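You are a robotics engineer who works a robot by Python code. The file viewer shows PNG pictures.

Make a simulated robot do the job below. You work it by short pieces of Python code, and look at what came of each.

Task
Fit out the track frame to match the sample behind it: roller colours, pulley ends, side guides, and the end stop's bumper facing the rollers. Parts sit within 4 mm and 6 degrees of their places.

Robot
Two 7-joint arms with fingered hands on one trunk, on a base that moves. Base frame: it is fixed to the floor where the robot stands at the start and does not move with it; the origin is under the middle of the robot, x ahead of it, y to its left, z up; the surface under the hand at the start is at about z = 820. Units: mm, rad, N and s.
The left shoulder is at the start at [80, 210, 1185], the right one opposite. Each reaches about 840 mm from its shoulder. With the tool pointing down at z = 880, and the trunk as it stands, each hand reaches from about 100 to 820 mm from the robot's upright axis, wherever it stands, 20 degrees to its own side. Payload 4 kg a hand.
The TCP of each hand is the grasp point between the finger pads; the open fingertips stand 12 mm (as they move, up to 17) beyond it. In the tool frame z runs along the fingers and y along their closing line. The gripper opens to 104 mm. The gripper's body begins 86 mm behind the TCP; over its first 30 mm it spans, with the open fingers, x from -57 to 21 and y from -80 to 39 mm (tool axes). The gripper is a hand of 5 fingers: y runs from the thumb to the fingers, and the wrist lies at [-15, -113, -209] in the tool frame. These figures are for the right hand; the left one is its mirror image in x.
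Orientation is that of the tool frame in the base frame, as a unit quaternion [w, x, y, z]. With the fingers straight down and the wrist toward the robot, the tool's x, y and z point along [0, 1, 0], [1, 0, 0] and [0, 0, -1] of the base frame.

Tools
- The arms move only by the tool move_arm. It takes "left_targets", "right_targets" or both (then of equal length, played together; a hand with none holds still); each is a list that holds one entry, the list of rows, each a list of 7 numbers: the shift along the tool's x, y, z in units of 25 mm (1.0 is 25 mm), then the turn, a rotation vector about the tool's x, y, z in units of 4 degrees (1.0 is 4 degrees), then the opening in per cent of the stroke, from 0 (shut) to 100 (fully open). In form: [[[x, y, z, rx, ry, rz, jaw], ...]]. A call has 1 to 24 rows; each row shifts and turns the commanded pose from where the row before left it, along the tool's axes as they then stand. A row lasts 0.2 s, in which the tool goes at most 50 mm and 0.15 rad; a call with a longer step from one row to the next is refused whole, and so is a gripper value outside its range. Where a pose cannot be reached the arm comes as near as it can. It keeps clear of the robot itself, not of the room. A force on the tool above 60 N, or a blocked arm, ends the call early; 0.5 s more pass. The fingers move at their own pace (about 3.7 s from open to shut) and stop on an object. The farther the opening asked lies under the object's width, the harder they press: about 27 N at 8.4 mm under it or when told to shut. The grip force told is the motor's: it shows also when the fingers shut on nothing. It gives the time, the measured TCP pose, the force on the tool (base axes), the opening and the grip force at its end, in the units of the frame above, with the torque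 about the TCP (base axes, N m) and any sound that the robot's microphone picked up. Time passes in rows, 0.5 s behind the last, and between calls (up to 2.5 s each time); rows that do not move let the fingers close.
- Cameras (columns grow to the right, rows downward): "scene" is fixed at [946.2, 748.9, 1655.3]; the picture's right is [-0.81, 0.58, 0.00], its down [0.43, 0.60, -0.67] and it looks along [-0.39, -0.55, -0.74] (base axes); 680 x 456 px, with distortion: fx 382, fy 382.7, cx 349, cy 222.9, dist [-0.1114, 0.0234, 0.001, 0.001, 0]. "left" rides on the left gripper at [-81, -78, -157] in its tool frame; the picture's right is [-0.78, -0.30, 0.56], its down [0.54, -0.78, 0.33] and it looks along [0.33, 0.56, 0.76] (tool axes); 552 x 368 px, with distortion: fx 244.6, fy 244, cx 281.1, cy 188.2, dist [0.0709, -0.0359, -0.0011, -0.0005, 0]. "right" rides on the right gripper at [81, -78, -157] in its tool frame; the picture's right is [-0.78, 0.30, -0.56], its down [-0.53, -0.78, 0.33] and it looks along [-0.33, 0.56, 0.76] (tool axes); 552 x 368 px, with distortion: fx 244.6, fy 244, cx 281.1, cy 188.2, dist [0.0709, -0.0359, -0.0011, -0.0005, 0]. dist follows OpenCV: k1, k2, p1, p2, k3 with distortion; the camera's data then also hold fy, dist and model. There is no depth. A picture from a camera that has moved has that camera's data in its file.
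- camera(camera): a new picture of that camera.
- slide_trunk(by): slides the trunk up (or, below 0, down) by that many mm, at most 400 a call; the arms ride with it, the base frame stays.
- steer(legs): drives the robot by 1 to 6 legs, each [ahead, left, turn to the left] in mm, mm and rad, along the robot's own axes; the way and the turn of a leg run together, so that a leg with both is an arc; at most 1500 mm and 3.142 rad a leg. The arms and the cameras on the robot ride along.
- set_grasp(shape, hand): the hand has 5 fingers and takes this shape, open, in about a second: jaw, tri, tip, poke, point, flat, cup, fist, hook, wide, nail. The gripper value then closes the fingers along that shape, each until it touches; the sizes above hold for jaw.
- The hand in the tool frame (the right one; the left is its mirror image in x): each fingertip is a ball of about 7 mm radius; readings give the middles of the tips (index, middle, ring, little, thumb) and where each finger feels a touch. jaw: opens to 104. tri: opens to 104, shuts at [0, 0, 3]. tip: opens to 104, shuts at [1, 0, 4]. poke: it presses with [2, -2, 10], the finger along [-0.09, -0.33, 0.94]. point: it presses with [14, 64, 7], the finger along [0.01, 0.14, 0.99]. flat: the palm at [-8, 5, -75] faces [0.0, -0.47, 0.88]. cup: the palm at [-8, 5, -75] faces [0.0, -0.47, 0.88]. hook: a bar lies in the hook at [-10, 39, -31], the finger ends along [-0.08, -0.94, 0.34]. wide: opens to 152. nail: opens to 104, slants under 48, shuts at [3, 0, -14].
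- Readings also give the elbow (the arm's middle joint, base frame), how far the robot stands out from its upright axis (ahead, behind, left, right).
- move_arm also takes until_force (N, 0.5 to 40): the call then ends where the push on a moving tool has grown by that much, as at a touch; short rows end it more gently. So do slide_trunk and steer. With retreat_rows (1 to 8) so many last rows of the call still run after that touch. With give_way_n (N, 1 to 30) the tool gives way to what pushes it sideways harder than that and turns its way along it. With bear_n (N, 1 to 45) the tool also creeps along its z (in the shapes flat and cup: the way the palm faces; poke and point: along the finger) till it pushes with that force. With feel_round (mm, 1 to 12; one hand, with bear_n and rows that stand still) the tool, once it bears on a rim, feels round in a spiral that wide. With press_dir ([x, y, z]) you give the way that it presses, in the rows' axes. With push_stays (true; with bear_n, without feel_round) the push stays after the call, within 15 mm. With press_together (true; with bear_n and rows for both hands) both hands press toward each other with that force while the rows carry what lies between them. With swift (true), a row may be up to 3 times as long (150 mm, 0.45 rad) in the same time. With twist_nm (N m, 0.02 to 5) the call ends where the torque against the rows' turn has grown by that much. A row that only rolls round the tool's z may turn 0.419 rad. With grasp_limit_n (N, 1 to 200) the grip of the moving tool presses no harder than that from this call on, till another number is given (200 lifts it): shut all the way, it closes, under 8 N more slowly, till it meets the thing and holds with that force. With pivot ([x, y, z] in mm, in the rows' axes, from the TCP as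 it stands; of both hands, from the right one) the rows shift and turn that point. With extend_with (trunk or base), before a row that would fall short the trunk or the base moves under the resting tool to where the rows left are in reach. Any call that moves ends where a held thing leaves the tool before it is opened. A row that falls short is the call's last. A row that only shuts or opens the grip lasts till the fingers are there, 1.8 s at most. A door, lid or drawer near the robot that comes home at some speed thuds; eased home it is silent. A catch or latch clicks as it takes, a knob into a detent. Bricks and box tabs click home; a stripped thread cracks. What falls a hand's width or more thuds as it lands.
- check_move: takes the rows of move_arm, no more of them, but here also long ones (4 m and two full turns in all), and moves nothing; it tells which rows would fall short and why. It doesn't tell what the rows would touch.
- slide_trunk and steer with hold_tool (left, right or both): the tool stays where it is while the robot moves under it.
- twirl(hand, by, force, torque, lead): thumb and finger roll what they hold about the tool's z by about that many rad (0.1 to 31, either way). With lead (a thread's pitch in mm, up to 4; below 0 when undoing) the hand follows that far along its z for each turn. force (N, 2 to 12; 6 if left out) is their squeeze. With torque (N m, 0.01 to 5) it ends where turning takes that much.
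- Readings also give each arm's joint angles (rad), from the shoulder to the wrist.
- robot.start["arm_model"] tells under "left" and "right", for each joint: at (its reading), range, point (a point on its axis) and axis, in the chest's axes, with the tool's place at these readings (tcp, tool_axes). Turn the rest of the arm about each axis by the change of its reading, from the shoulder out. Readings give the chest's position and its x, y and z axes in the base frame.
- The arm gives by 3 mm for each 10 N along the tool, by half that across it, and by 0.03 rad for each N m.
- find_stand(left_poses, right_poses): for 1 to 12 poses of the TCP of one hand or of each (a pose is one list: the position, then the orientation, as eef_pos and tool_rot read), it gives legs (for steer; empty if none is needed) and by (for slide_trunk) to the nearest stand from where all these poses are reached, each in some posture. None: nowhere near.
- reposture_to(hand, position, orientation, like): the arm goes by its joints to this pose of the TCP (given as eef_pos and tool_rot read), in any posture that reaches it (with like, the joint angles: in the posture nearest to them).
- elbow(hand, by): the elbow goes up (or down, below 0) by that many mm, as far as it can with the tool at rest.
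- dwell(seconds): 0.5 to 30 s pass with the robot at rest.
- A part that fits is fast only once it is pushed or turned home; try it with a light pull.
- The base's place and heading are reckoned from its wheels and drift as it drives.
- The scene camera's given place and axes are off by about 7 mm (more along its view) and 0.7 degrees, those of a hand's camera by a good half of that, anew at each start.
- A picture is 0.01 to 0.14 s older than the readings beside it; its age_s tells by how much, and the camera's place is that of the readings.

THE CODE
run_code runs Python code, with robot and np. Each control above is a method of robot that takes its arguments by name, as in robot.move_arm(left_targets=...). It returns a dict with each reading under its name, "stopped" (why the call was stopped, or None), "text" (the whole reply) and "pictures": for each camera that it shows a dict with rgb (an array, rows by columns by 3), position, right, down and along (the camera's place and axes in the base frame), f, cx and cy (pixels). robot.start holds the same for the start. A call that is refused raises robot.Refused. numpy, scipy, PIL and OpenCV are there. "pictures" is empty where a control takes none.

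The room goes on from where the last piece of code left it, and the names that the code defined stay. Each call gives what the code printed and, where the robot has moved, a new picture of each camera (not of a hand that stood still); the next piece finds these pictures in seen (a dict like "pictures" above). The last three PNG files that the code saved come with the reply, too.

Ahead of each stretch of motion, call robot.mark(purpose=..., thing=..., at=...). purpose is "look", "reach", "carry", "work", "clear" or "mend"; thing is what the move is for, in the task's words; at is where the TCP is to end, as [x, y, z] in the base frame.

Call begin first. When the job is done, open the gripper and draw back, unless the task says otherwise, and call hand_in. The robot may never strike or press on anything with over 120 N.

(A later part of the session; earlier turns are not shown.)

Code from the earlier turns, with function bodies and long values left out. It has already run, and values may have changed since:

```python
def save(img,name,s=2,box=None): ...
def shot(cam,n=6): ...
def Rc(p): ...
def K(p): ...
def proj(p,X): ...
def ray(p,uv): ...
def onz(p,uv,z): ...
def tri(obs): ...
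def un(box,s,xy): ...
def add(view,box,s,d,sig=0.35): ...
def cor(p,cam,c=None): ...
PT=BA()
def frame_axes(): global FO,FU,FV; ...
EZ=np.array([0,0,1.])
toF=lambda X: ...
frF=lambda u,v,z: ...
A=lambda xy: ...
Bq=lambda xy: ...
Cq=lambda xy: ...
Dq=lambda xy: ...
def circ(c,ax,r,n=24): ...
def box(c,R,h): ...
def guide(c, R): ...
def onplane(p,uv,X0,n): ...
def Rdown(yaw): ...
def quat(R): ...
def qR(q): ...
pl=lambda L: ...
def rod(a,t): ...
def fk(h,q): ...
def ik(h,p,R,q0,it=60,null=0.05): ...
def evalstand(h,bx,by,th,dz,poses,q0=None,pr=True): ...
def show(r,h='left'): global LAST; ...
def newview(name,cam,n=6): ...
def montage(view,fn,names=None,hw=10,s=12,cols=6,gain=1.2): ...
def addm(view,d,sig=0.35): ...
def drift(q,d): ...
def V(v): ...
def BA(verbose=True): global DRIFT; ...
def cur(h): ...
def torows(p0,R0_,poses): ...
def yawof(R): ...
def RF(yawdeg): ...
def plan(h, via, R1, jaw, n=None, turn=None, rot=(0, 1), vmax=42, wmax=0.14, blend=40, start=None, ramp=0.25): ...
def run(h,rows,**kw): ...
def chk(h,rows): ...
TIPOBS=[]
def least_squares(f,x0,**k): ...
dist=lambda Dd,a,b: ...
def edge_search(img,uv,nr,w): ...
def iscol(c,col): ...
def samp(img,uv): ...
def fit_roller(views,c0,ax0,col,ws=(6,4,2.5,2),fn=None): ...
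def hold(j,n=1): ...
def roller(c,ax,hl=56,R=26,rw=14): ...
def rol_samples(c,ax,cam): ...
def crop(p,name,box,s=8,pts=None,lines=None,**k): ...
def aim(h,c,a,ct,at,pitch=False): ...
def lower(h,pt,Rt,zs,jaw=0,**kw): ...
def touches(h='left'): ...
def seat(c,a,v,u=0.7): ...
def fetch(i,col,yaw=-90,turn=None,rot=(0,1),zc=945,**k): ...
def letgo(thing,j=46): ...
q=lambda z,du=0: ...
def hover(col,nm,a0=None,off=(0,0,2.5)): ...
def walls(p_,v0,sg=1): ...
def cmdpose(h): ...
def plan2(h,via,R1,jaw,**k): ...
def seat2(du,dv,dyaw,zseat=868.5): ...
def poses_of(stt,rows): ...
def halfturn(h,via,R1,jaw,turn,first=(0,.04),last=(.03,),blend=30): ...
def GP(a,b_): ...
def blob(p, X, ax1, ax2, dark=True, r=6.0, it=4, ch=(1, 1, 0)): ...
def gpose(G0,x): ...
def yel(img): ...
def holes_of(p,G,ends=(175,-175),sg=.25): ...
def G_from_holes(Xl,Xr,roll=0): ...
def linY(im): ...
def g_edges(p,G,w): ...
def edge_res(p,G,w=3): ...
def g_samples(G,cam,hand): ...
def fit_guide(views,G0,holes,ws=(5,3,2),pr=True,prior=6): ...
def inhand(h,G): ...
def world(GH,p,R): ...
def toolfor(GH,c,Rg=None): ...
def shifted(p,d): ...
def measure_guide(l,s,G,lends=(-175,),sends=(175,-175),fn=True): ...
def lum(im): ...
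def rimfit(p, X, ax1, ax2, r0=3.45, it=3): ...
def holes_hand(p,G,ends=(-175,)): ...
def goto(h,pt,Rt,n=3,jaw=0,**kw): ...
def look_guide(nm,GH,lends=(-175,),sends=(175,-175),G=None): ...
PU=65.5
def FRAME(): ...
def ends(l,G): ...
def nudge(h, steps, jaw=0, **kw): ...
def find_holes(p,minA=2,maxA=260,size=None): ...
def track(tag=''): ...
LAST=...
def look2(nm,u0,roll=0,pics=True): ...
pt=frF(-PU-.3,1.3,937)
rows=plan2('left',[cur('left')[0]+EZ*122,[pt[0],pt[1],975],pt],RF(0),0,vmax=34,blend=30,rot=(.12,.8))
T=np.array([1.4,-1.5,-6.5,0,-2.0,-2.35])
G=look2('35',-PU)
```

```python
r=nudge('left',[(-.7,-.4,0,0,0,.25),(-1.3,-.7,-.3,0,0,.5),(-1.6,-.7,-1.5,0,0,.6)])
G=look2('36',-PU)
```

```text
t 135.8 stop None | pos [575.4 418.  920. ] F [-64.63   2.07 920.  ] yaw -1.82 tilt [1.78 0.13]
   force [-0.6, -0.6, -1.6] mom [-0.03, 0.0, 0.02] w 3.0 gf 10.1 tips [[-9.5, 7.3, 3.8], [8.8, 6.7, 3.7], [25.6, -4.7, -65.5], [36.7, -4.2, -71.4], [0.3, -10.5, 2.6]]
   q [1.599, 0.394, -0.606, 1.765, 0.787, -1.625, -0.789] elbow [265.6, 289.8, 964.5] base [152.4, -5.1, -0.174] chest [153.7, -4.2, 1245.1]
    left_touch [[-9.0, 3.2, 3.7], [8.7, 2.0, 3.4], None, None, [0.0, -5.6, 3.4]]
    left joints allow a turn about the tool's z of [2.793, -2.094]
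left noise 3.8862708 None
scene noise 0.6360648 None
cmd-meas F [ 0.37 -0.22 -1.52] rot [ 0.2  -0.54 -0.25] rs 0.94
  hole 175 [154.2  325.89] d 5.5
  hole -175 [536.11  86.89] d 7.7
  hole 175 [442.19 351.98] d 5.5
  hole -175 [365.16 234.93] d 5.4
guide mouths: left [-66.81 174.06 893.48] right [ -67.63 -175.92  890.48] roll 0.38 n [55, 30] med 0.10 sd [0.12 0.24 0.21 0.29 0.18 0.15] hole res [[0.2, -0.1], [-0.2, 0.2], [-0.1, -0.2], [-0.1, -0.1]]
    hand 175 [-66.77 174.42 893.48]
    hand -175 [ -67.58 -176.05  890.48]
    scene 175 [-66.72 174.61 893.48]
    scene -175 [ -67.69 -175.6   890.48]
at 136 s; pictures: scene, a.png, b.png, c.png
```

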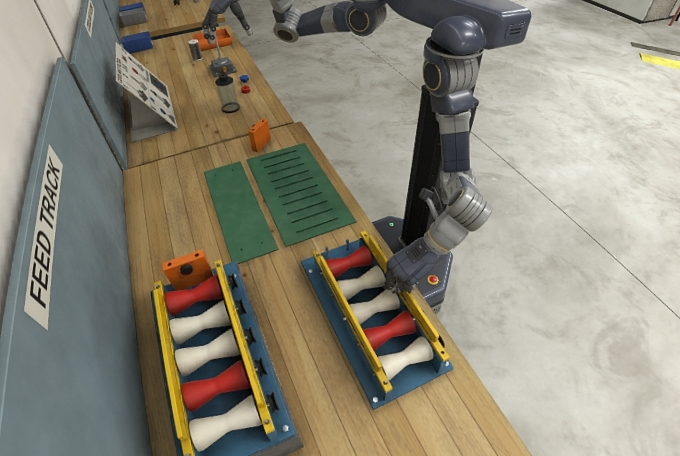

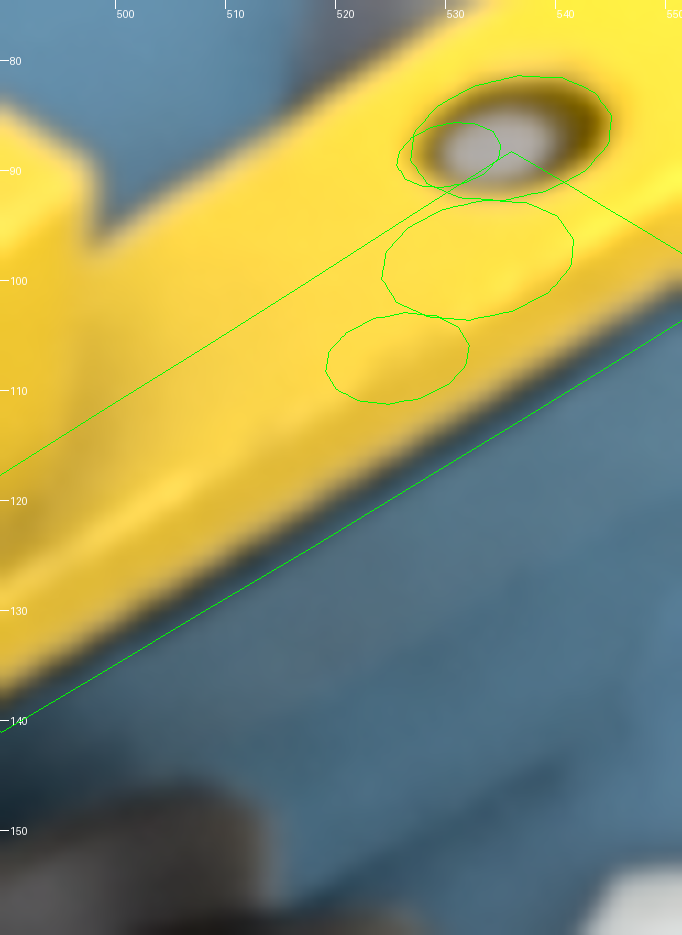

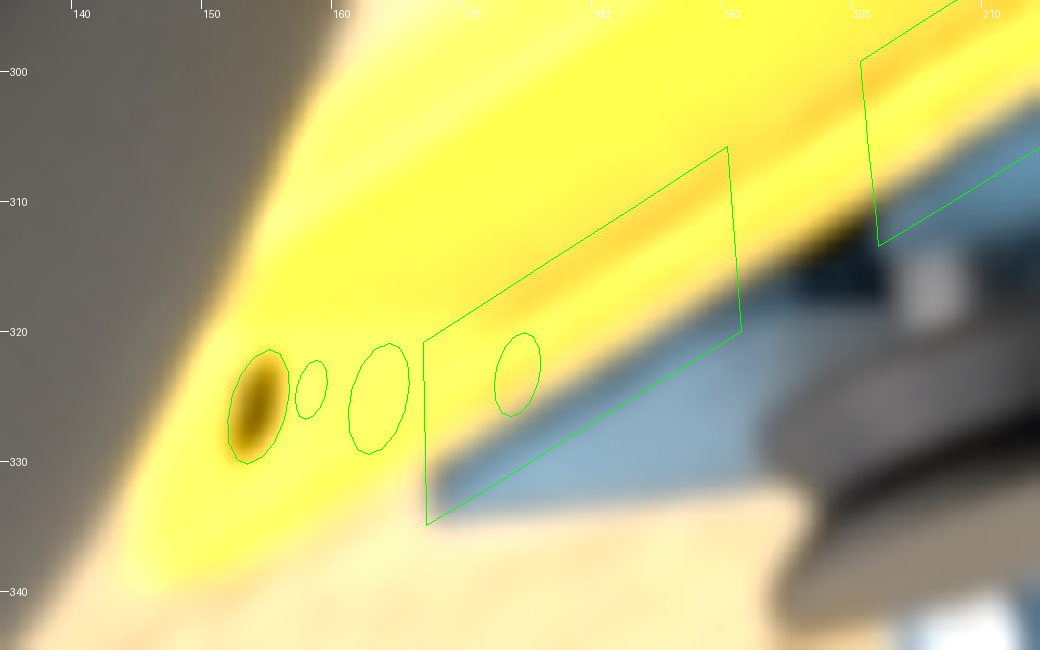

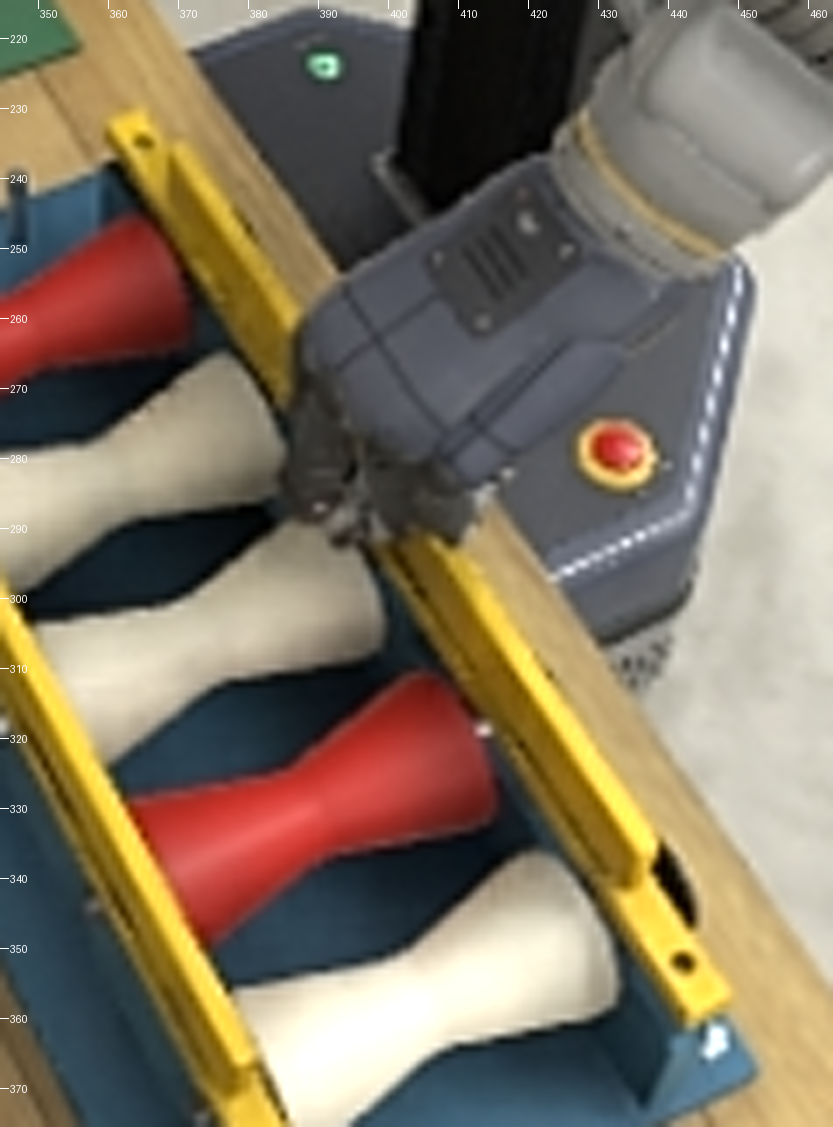

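```python
robot.mark(purpose='work',thing='side guide',at=frF(-64,2,908.5).tolist())
r=nudge('left',[(.3,0,-4,0,0,0),(.4,0,-7.5,0,0,0),(.4,0,-10,0,0,0),(.4,0,-12.5,0,0,0),(.4,0,-15,0,0,0)],until_force=5)
l=newview('L37','left');s=newview('S37','scene',4)
G=G_from_holes(frF(-66,175,890.5),frF(-66,-175,890.5));ends(l,G)
montage('L37','c.png',names=['ep_f_top','ep_n_top','gp_fr_top','ep_f_bot','f_fr','gp_nr_top'],hw=14,s=10)
```

```text
t 137.6 stop stopped in row 5 (left hand): the force on the tool changed by as much as was asked; the commanded pose now lies on the row's line, as far along as the tool got | pos [575.5 416.4 907.4] F [-64.24   0.51 907.4 ] yaw -1.82 tilt [2.09 0.32]
   force [-0.2, -0.9, 1.3] mom [0.01, 0.01, -0.03] w 3.7 gf 9.8 tips [[-9.5, 7.3, 3.8], [8.8, 6.7, 3.7], [25.6, -4.7, -65.5], [36.7, -4.2, -71.4], [0.3, -10.5, 2.6]]
   q [1.599, 0.372, -0.607, 1.744, 0.773, -1.597, -0.82] elbow [268.1, 285.0, 959.9] base [152.4, -5.2, -0.174] chest [153.3, -4.6, 1245.1]
    left_touch [[-9.4, 2.3, 3.7], [9.6, 1.7, 3.0], None, None, [-0.2, -5.1, 2.3]]
    left joints allow a turn about the tool's z of [2.793, -2.094]
    stopped in row 5 (left hand) the force on the tool changed by as much as was asked; the commanded pose now lies on the row's line, as far along as the tool got
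left noise 4.5261 None
scene noise 0.63592446 None
at 138 s; pictures: scene, left, a.png, b.png, c.png
```

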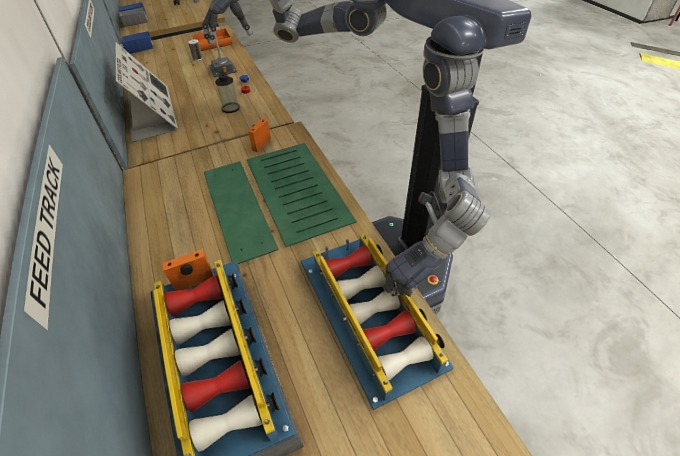

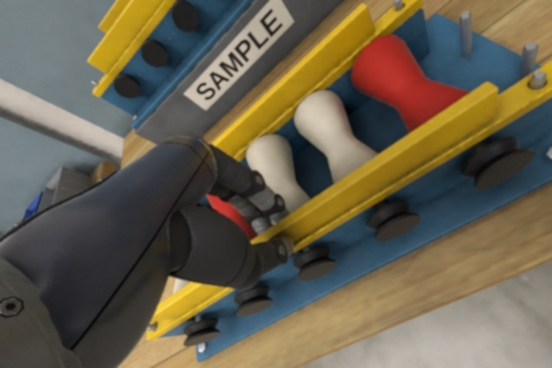

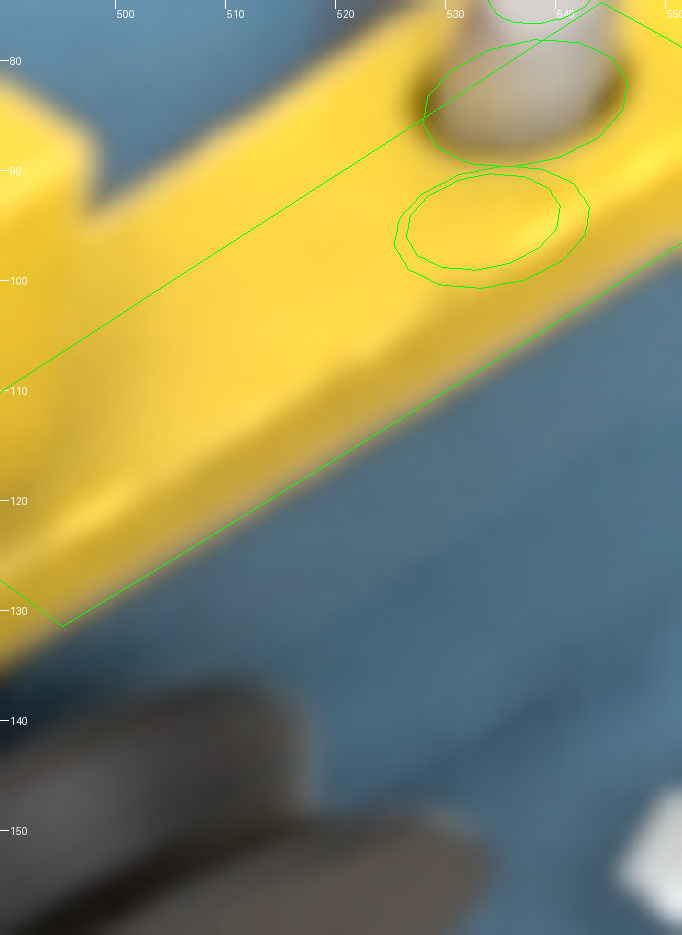

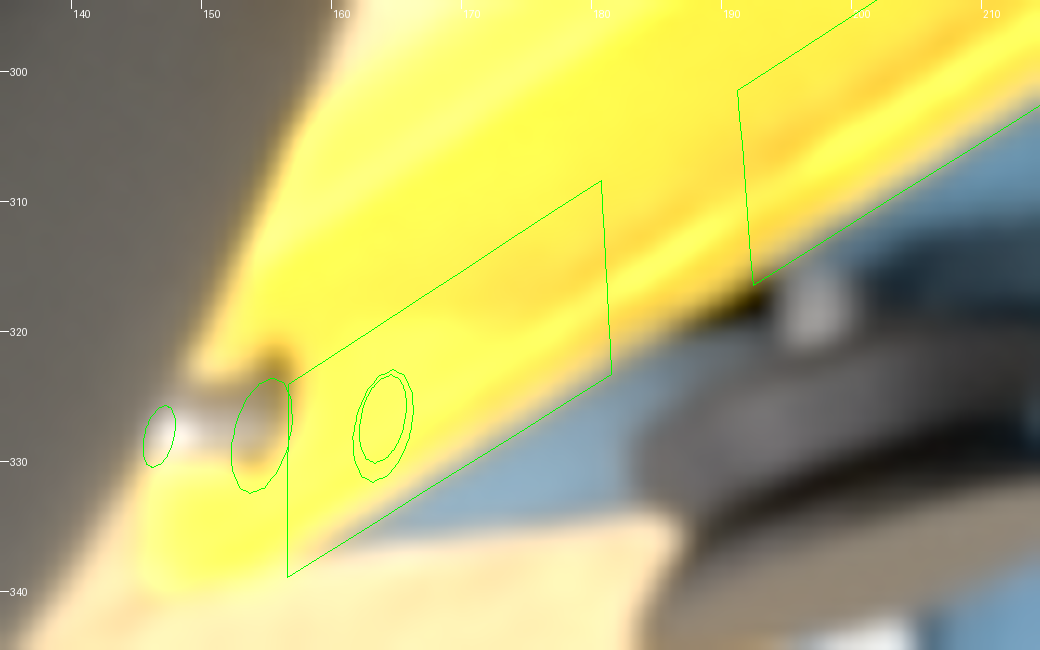

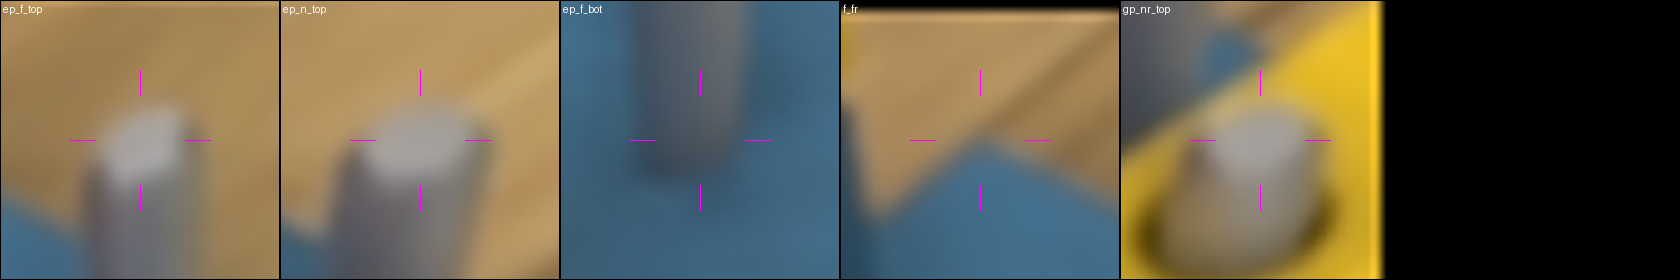

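```python
addm('L37',dict(ep_f_top=(143,143),ep_n_top=(420,141),f_fr=(980,134),gp_nr_top=(1261,138)),0.45)
EH=82.5
def stopm(E,h=18,r=12,t=6,body=True):
    c,R=E   # c: middle of the top; R rows: along width, bumper normal, up
    L=box(c-R[2]*EH/2,R,np.array([45,10,EH/2])) if body else []
    return L+[circ(c+R[0]*s,R[2],4.5,14) for s in(-30,30)]+[circ(c-R[2]*h+R[1]*(10+k),R[1],r) for k in (0,t)]
d=PT['es_b']-PT['es_a'];d[2]=0;d/=np.linalg.norm(d);E0=((PT['es_a']+PT['es_b'])/2,np.array([d,np.cross(EZ,d),EZ]));print(E0)
Es=((PT['ses_f']+PT['ses_n'])/2,np.array([FU,FV,EZ]))
crop(V('S0'),'a.png',(155,240,220,300),16,lines=stopm(Es),gain=1.2)
crop(V('R1'),'b.png',(130,245,190,325),12,lines=stopm(E0),gain=1.3)
crop(V('R0'),'c.png',(200,210,260,285),12,lines=stopm(E0),gain=1.3)
```

```text
(array([ 543.63, -375.22,  904.32]), array([[-0.87, -0.5 ,  0.  ],
       [ 0.5 , -0.87,  0.  ],
       [ 0.  ,  0.  ,  1.  ]]))
at 138 s; pictures: a.png, b.png, c.png
```

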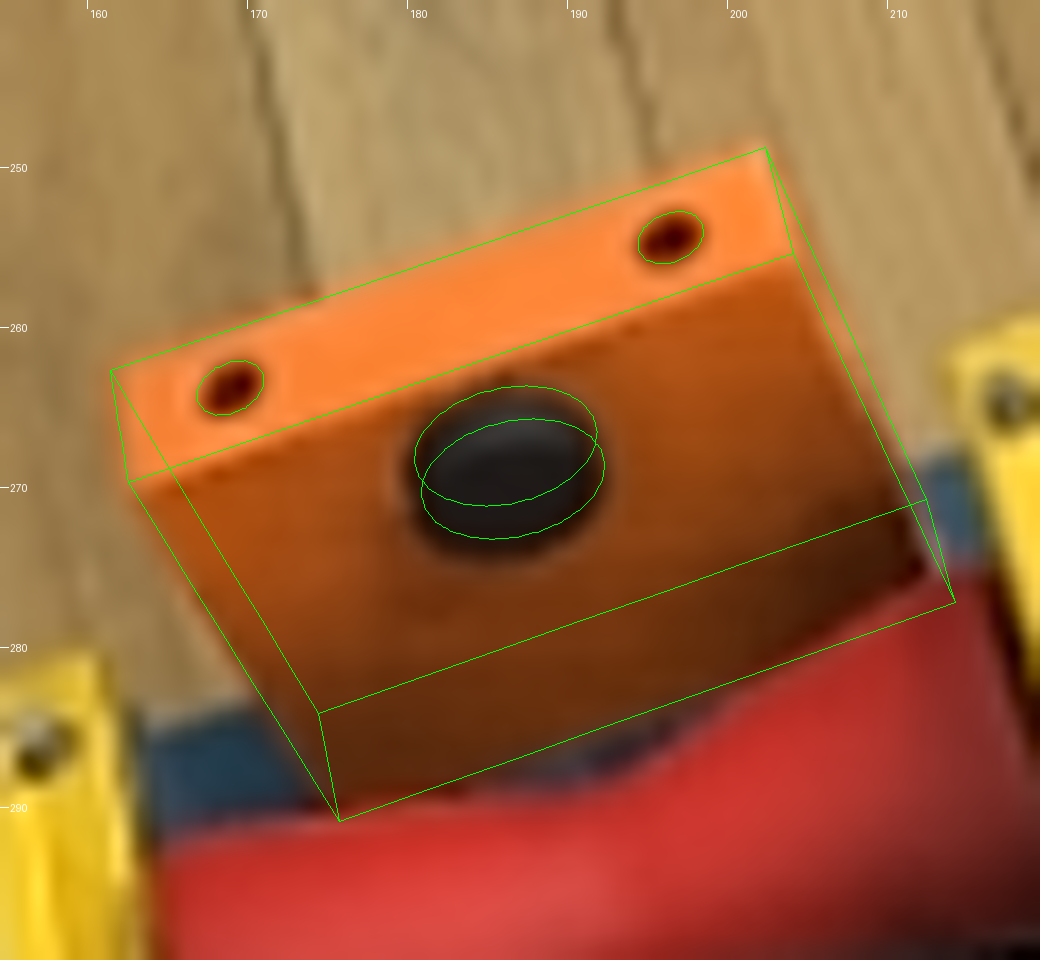

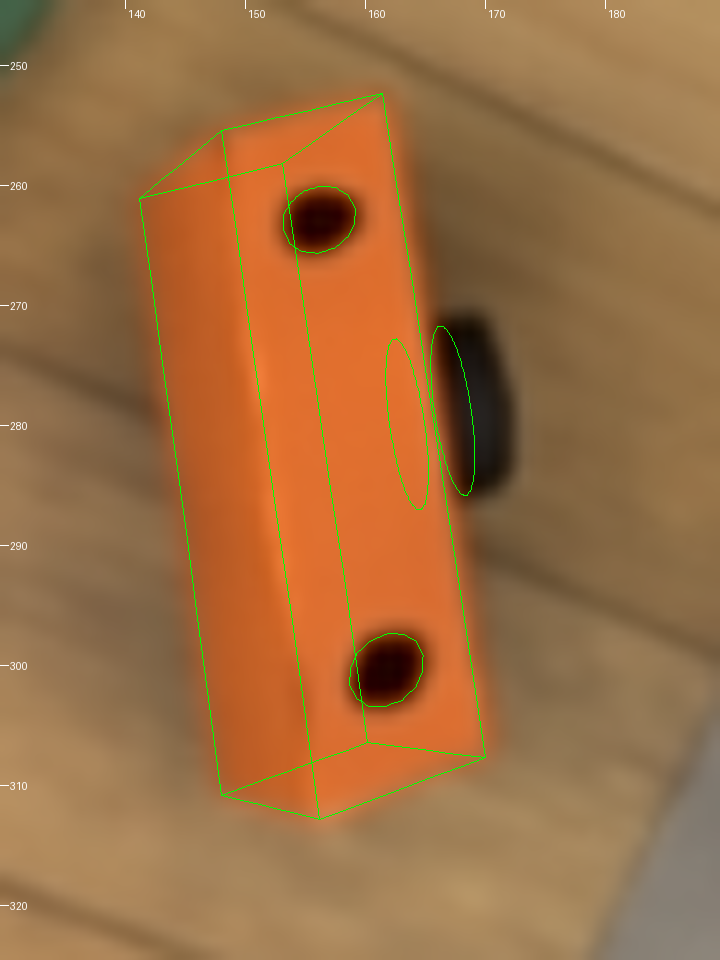

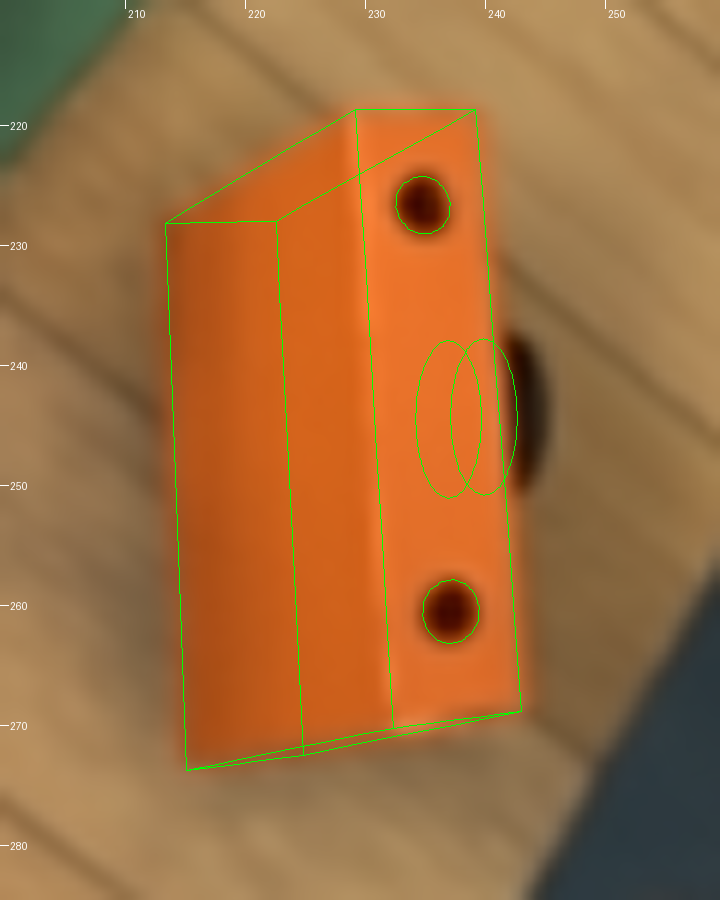

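```python
def stopm(E,h=17,r=13,t=10,body=True):
    c,R=E
    L=box(c-R[2]*EH/2,R,np.array([45.3,10.8,EH/2])) if body else []
    return L+[circ(c+R[0]*s,R[2],4.6,14) for s in(-30,30)]+[circ(c-R[2]*h+R[1]*(11+k),R[1],r) for k in (0,t)]
crop(V('S0'),'c.png',(155,240,220,300),12,lines=stopm(Es),gain=1.2)
letgo('side guide',24)
eg=E0[0]+E0[1][1]*5;eg[2]=891;eyaw=np.degrees(np.arctan2(E0[1][1]@FV,E0[1][1]@FU));print(eyaw)
robot.mark(purpose='reach',thing='end stop',at=eg.tolist())
r=robot.set_grasp(shape='tri',hand='right');show(r,'right')
p,R=cur('left')
rr_=plan2('right',[eg+EZ*45],RF(eyaw),56,n=12)
rl_=plan2('left',[p+EZ*60,frF(-100,20,1030)],RF(0),40,n=12)
for w in rl_[:3]: w[6]=24.
print(robot.check_move(left_targets=[rl_],right_targets=[rr_])['text'])
r=robot.move_arm(left_targets=[rl_],right_targets=[rr_]);show(r,'left');show(r,'right')
r2=newview('R2','right');cmdpose('right')
montage('R2','a.png',names=['es_a','es_b','m1_nr','m1_fr','m2_nr','m2_fr','m2_fl'],hw=14,s=10,cols=4)
crop(r2,'b.png',(100,100,380,368),4,lines=stopm(E0),gain=1.2,step=20)
```

```text
t 139.1 stop None | pos [575.8 416.9 906.9] F [-64.04   1.05 906.9 ] yaw -1.89 tilt [2.02 0.07]
   force [0.9, -0.6, 0.2] mom [-0.01, 0.04, -0.01] w 24.1 gf 0.1 tips [[-9.4, 19.6, 4.0], [8.6, 18.3, 3.6], [24.7, -7.1, -57.1], [36.2, -8.3, -63.1], [0.1, -19.7, 3.2]]
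   q [1.599, 0.37, -0.607, 1.742, 0.773, -1.597, -0.822] elbow [268.1, 285.0, 959.9] base [152.4, -5.1, -0.174] chest [153.6, -4.3, 1245.1]
    left_mean force [-0.17, -0.24, 0.47]
    right_mean force [0.17, -0.15, -0.09]
    left joints allow a turn about the tool's z of [2.793, -2.094]
-49.712574681073946
t 140.0 stop None | pos [ 568.6 -397.  1215.1] F [  73.06 -801.25 1215.1 ] yaw 0.39 tilt [-0.16 -0.01]
   force [0.1, -0.6, 0.7] mom [-0.01, -0.03, 0.0] w 102.4 gf 0.1 tips [[8.2, 57.4, 2.4], [-9.2, 59.3, 4.0], [-25.7, -8.4, -50.3], [-37.0, -8.7, -56.1], [-0.3, -59.2, 2.5]]
   q [0.899, 1.377, -0.567, 1.73, 1.038, -2.011, 0.37] elbow [322.9, -484.8, 1174.0] base [152.4, -5.2, -0.174] chest [153.6, -4.3, 1245.1]
cmd-meas F [-0.25  0.41  1.78] rot [-0.13 -0.08 -0.05] rs 0.72
12 every row is in reach
end offset [ 0.49  0.75 -0.1 ]
cmd-meas F [ 0.34  0.93 -0.13] rot [ 0.14 -0.32  0.02] rs 0.89
12 every row is in reach
end offset [ 0.37 -0.37 -0.04]
every row is in reach
left fingertips at the last pose, as now bent (base frame): [[562.0, 429.0, 1026.0], [564.0, 447.0, 1026.0], [541.0, 468.0, 1086.0], [542.0, 479.0, 1092.0], [524.0, 445.0, 1027.0]]
right fingertips at the last pose, as now bent (base frame): [[582.0, -425.0, 933.0], [568.0, -435.0, 932.0], [520.0, -385.0, 986.0], [509.0, -390.0, 992.0], [516.0, -328.0, 934.0]]
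t 143.5 stop None | pos [ 544.8  443.1 1030.3] F [ -99.19   21.35 1030.3 ] yaw -0.35 tilt [-0.01  0.16]
   force [-0.4, 0.4, 0.2] mom [0.01, -0.01, -0.02] w 40.4 gf 0.0 tips [[-9.3, 27.8, 4.0], [9.7, 28.4, 3.8], [24.5, -7.4, -55.8], [36.1, -7.0, -62.2], [0.4, -29.4, 3.0]]
   q [1.581, 0.691, -0.476, 1.834, 0.963, -1.913, -0.571] elbow [287.0, 367.7, 1003.9] base [152.4, -5.2, -0.174] chest [152.2, -2.7, 1245.5]
    left joints allow a turn about the tool's z of [2.793, -1.222]
    right joints allow a turn about the tool's z of [1.396, -4.363]
t 143.5 stop None | pos [ 547.8 -378.7  936.4] F [  49.35 -786.92  936.4 ] yaw -49.30 tilt [-0.09  0.46]
   force [-0.5, 0.5, -0.3] mom [-0.01, -0.01, 0.0] w 57.3 gf 0.1 tips [[7.8, 36.2, 3.9], [-9.0, 36.5, 3.4], [-25.2, -6.8, -55.0], [-35.6, -8.2, -62.4], [-0.4, -36.7, 2.8]]
   q [1.121, 0.942, -1.552, 1.943, 0.325, -1.775, 1.471] elbow [243.0, -461.5, 1070.9] base [152.4, -5.2, -0.174] chest [152.2, -2.7, 1245.5]
    left joints allow a turn about the tool's z of [2.793, -1.222]
    right joints allow a turn about the tool's z of [1.396, -4.363]
right noise 1.9005381 None
cmd-meas F [-1.75 -0.42 -0.65] rot [-0.25 -0.19 -0.25] rs 0.64
at 143 s; pictures: scene, right, left, c.png, a.png, b.png
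```

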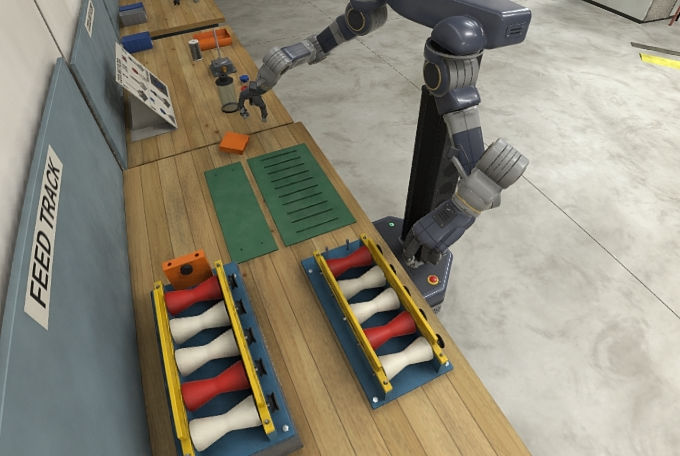

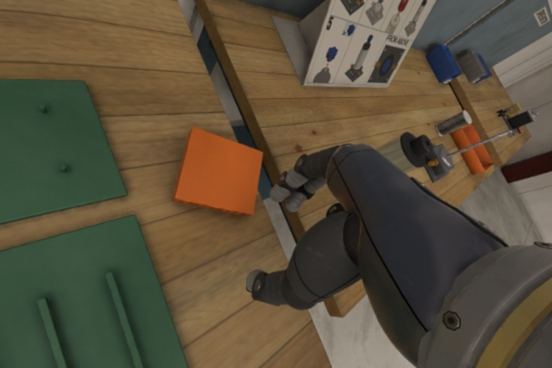

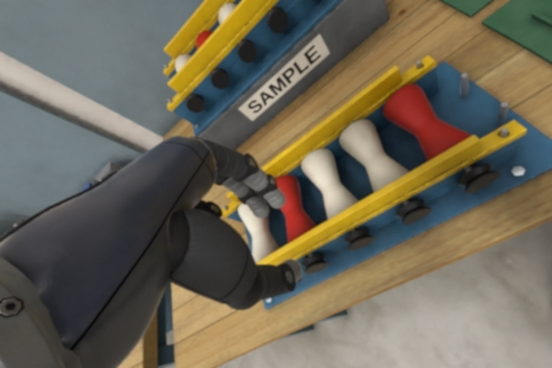

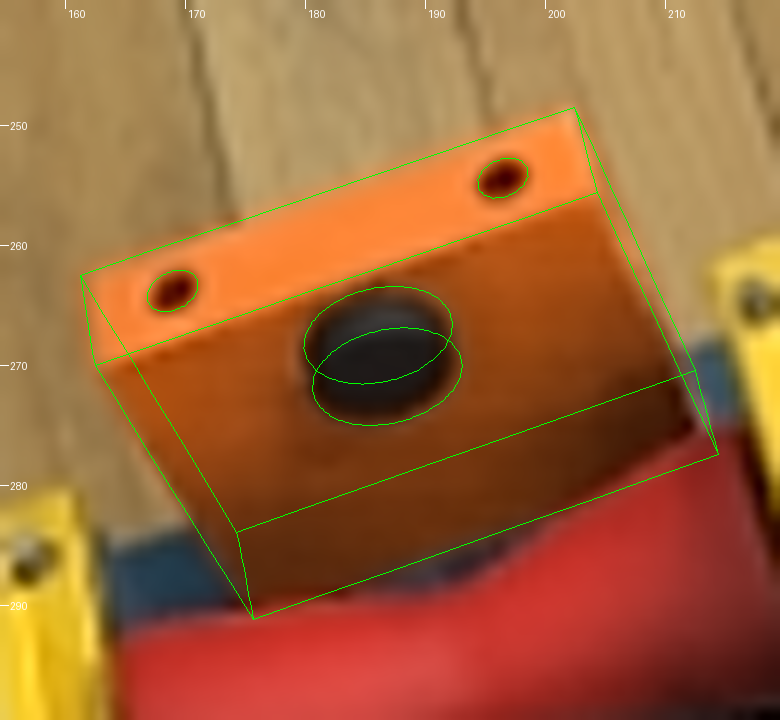

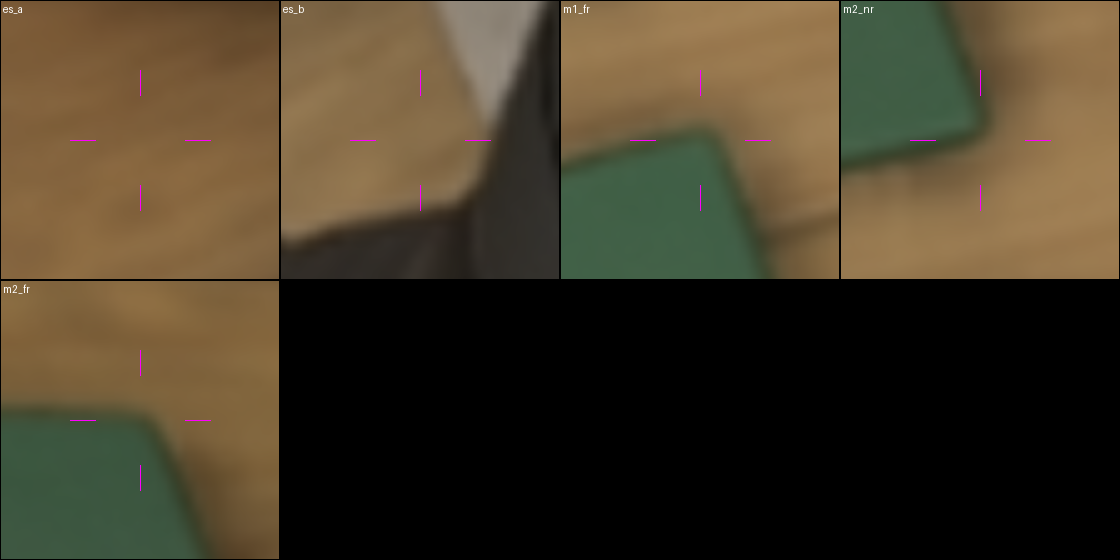

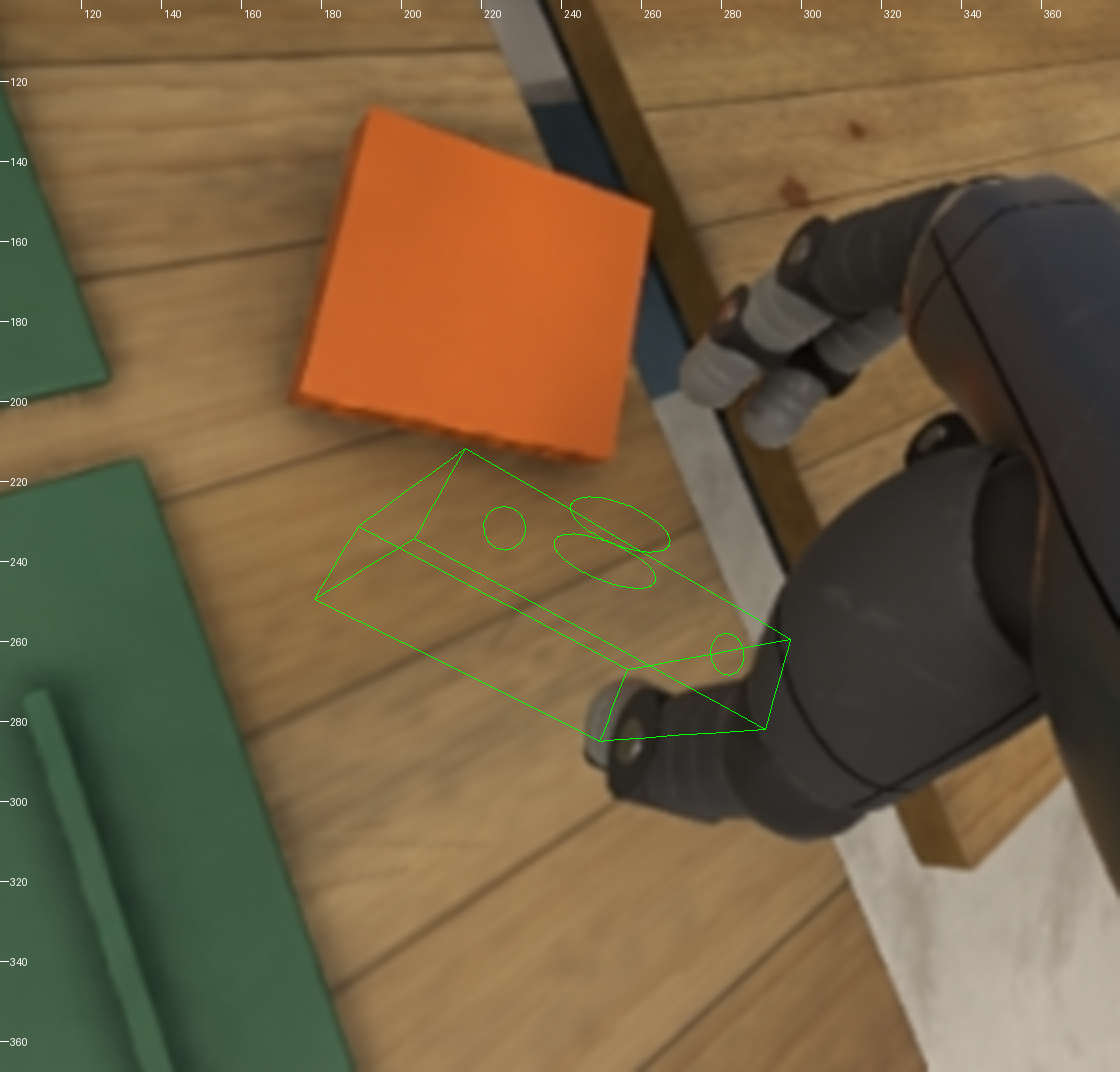

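```python
print(LAST['text'][-700:])
addm('R2',dict(m1_fr=(713,124),m2_nr=(991,135),m2_fr=(151,413)),0.4)
p,R=cur('right');tips=p+np.array(LAST['right_fingertips'])@R.T
s38=newview('S38','scene',6)
crop(r2,'a.png',(160,110,320,305),7,gain=1.3,lines=[circ(t,t-r2['position'],rr) for t,rr in zip(tips[[0,1,4]],(6.5,6.5,8.2))])
crop(s38,'b.png',(205,118,265,168),18,gain=1.1)
```

```text
-0.01, -0.01, 0.0]
right_grip_width: 57.3
right_gripper_force: 0.1
right_shape: tri
right_fingertips: [[7.8, 36.2, 3.9], [-9.0, 36.5, 3.4], [-25.2, -6.8, -55.0], [-35.6, -8.2, -62.4], [-0.4, -36.7, 2.8]]
right_joint angles: [1.121, 0.942, -1.552, 1.943, 0.325, -1.775, 1.471]
right_elbow: [243.0, -461.5, 1070.9]
left joints allow a turn about the tool's z of: [2.793, -1.222]
right joints allow a turn about the tool's z of: [1.396, -4.363]
trunk travel left (down, up): [-621.0, 219.0]
robot x, y, heading: [152.4, -5.2, -0.174]
stands out: [506.0, 270.0, 570.0, 514.0]
chest position: [152.2, -2.7, 1245.5]
chest axes: [[0.9855, -0.1698, -0.0017], [0.1698, 0.9855, -0.0004], [0.0017, 0.0001, 1.0]]
scene noise 0.6981697 None
at 143 s; pictures: a.png, b.png
```

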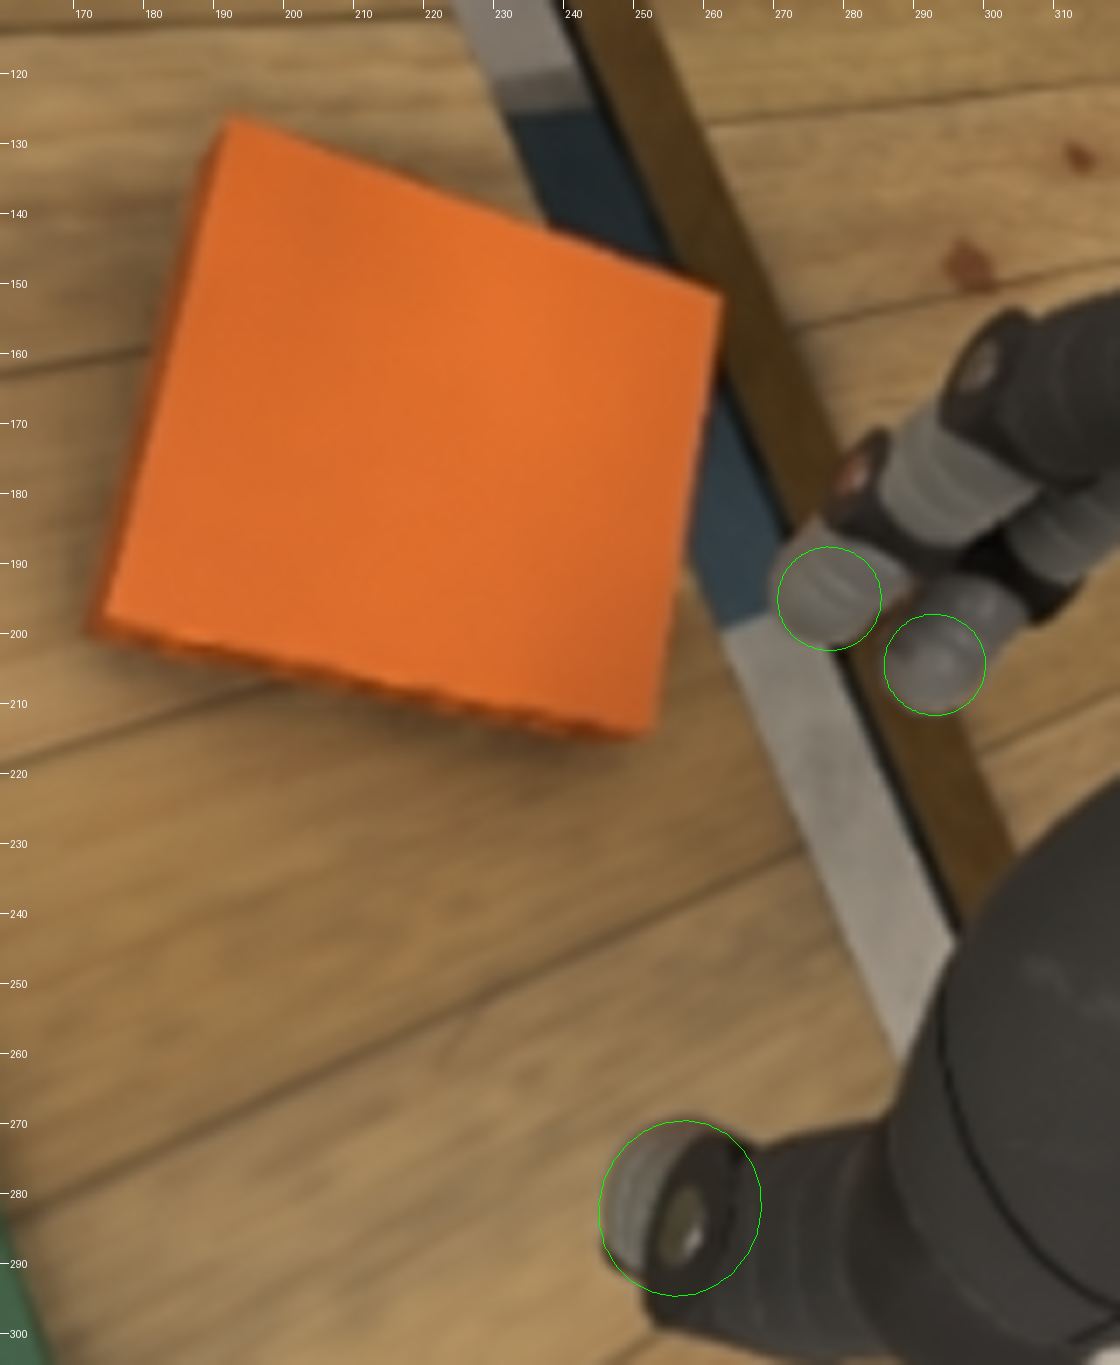

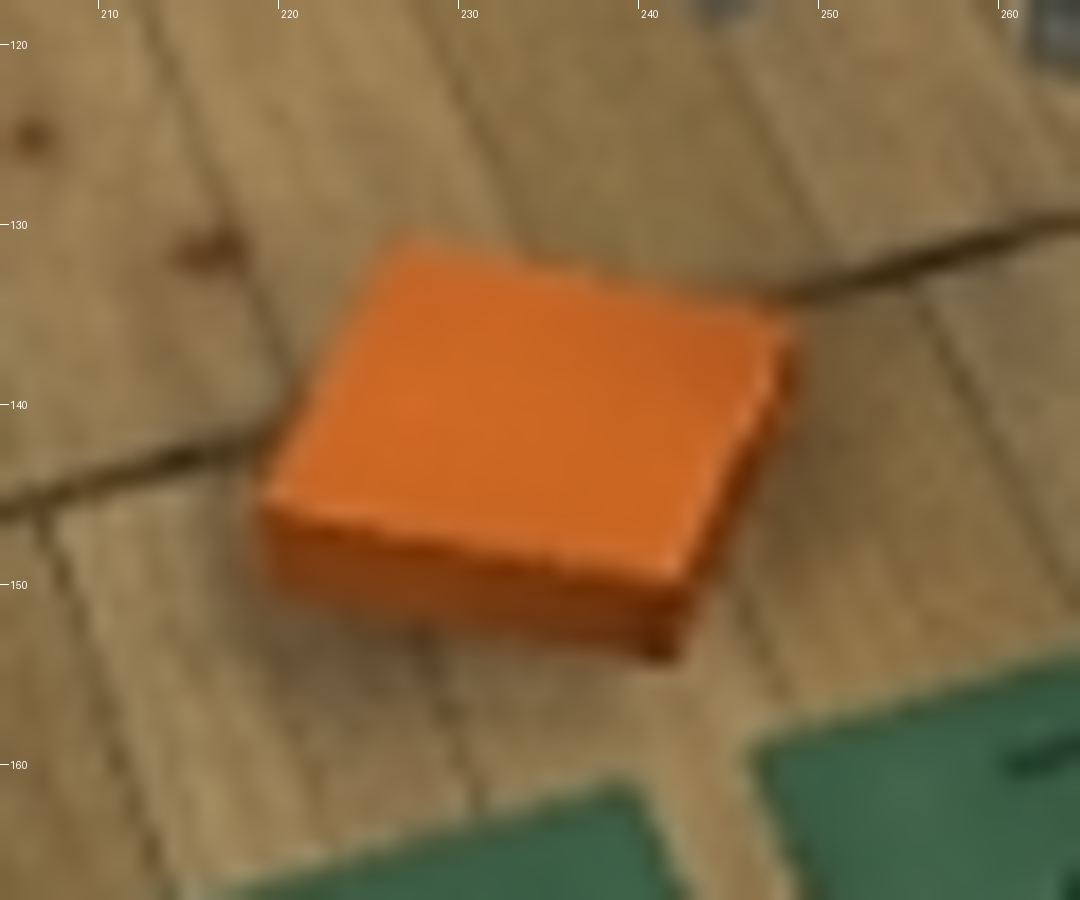

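```python
for t,xy in zip(tips[[0,1,4]],((822,595),(932,662),(679,1204))): TIPOBS.append(('R2',t,un((160,110),7,xy),0.8))
add('R2',(160,110),7,dict(kn3=(969,266),kn4=(1078,158)),.4);add('S38',(205,118),18,dict(kn3=(214,254),kn4=(32,137)),.4)
BA();r2=V('R2');s38=V('S38')
CR=dict(A=((230,113),(255,507)),B=((723,294),(395,232)),C=((652,738),(797,310)),D=((102,616),(688,583)));CP={}
for k,(a_,b_) in CR.items():
    X,e=tri([(r2,un((160,110),7,a_)),(s38,un((205,118),18,b_))]);CP[k]=X;print(k,toF(X),e)
print([np.linalg.norm(CP[a]-CP[b]) for a,b in ('AB','BC','CD','DA')])
print('edge',[toF(onz(r2,un((160,110),7,xy),821.8)) for xy in ((455,0),(722,630),(898,1060))],'other bench',toF(PT['kn3']),[toF(onz(r2,un((160,110),7,xy),PT['kn3'][2])) for xy in ((652,0),(1015,840))])
```

```text
cost 64.6 259 drift [-1.95 -0.96] -0.07721908093653675 sd [0.68 0.9  1.09]
scene [-3.65 -0.12  9.73] [-0.02 -0.19 -0.04]
left [4.1  1.11 5.83] [-0.09  0.33  0.09]
right [ 2.9   0.43 -4.2 ] [ 0.18  0.01 -0.03]
L0 [0.03 0.07 0.37] [-0.01 -0.    0.02]
R0 [ 0.19  0.07 -0.38] [ 0.02 -0.04 -0.03]
L1 [-0.05 -0.39  0.17] [ 0.02 -0.08 -0.04]
R1 [ 0.04 -0.16  0.34] [0.02 0.06 0.03]
L2 [-0.03  0.01 -0.38] [-0.03  0.    0.09]
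L3 [ 0.21 -0.32  0.79] [ 0.01  0.01 -0.07]
L5 [ 0.13 -0.16 -0.06] [0.03 0.   0.06]
L6 [-0.03  0.49  0.16] [-0.03  0.01  0.01]
L8 [ 0.05  0.11 -0.38] [ 0.02  0.02 -0.01]
L11 [ 0.38 -0.89 -0.14] [ 0.04  0.09 -0.04]
L16 [ 0.12 -0.31 -0.12] [ 0.03  0.01 -0.01]
L17 [-0.39  0.1   0.16] [-0.01 -0.04 -0.01]
L19 [0.31 0.28 0.02] [-0.02  0.01  0.01]
L20 [ 0.13 -0.23 -0.2 ] [ 0.03  0.03 -0.01]
L37 [-0.04  0.03  0.01] [-0.01 -0.    0.  ]
R2 [-0.26  0.26 -0.16] [-0.03 -0.03 -0.01]
FO [638.65 404.44   0.  ] ang -10.206886591876383 {'mat': np.float64(824.1), 'tab': np.float64(821.8), 'g': np.float64(836.1), 'es': np.float64(904.4), 'f': np.float64(827.4), 'bolt': np.float64(832.0), 'ept': np.float64(870.2), 'epb': np.float64(828.2), 'gpt': np.float64(898.2), 'ses': np.float64(1003.9), 'dot': np.float64(828.6)}
A [ 192.51 -796.19  856.2 ] [array([ 0., -0.]), array([0., 0.])]
B [ 146.83 -871.64  860.05] [array([ 0.1, -0.3]), array([0.1, 0.1])]
C [  75.82 -830.87  843.99] [array([-0. , -0.2]), array([0.1, 0. ])]
D [ 120.08 -753.9   841.99] [array([-0.1,  1.4]), array([-0.4, -0.1])]
[np.float64(88.28904732801321), np.float64(83.44428643889918), np.float64(88.80536905111373), np.float64(85.06619650699048)]
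edge [array([ 232.63, -868.44,  821.8 ]), array([  92.  , -868.26,  821.8 ]), array([   2.99, -867.24,  821.8 ])] other bench [  176.04 -1038.37   763.58] [array([ 266.78, -967.7 ,  763.58]), array([  23.27, -966.59,  763.58])]
at 143 s; pictures: none, as the robot has not moved
```

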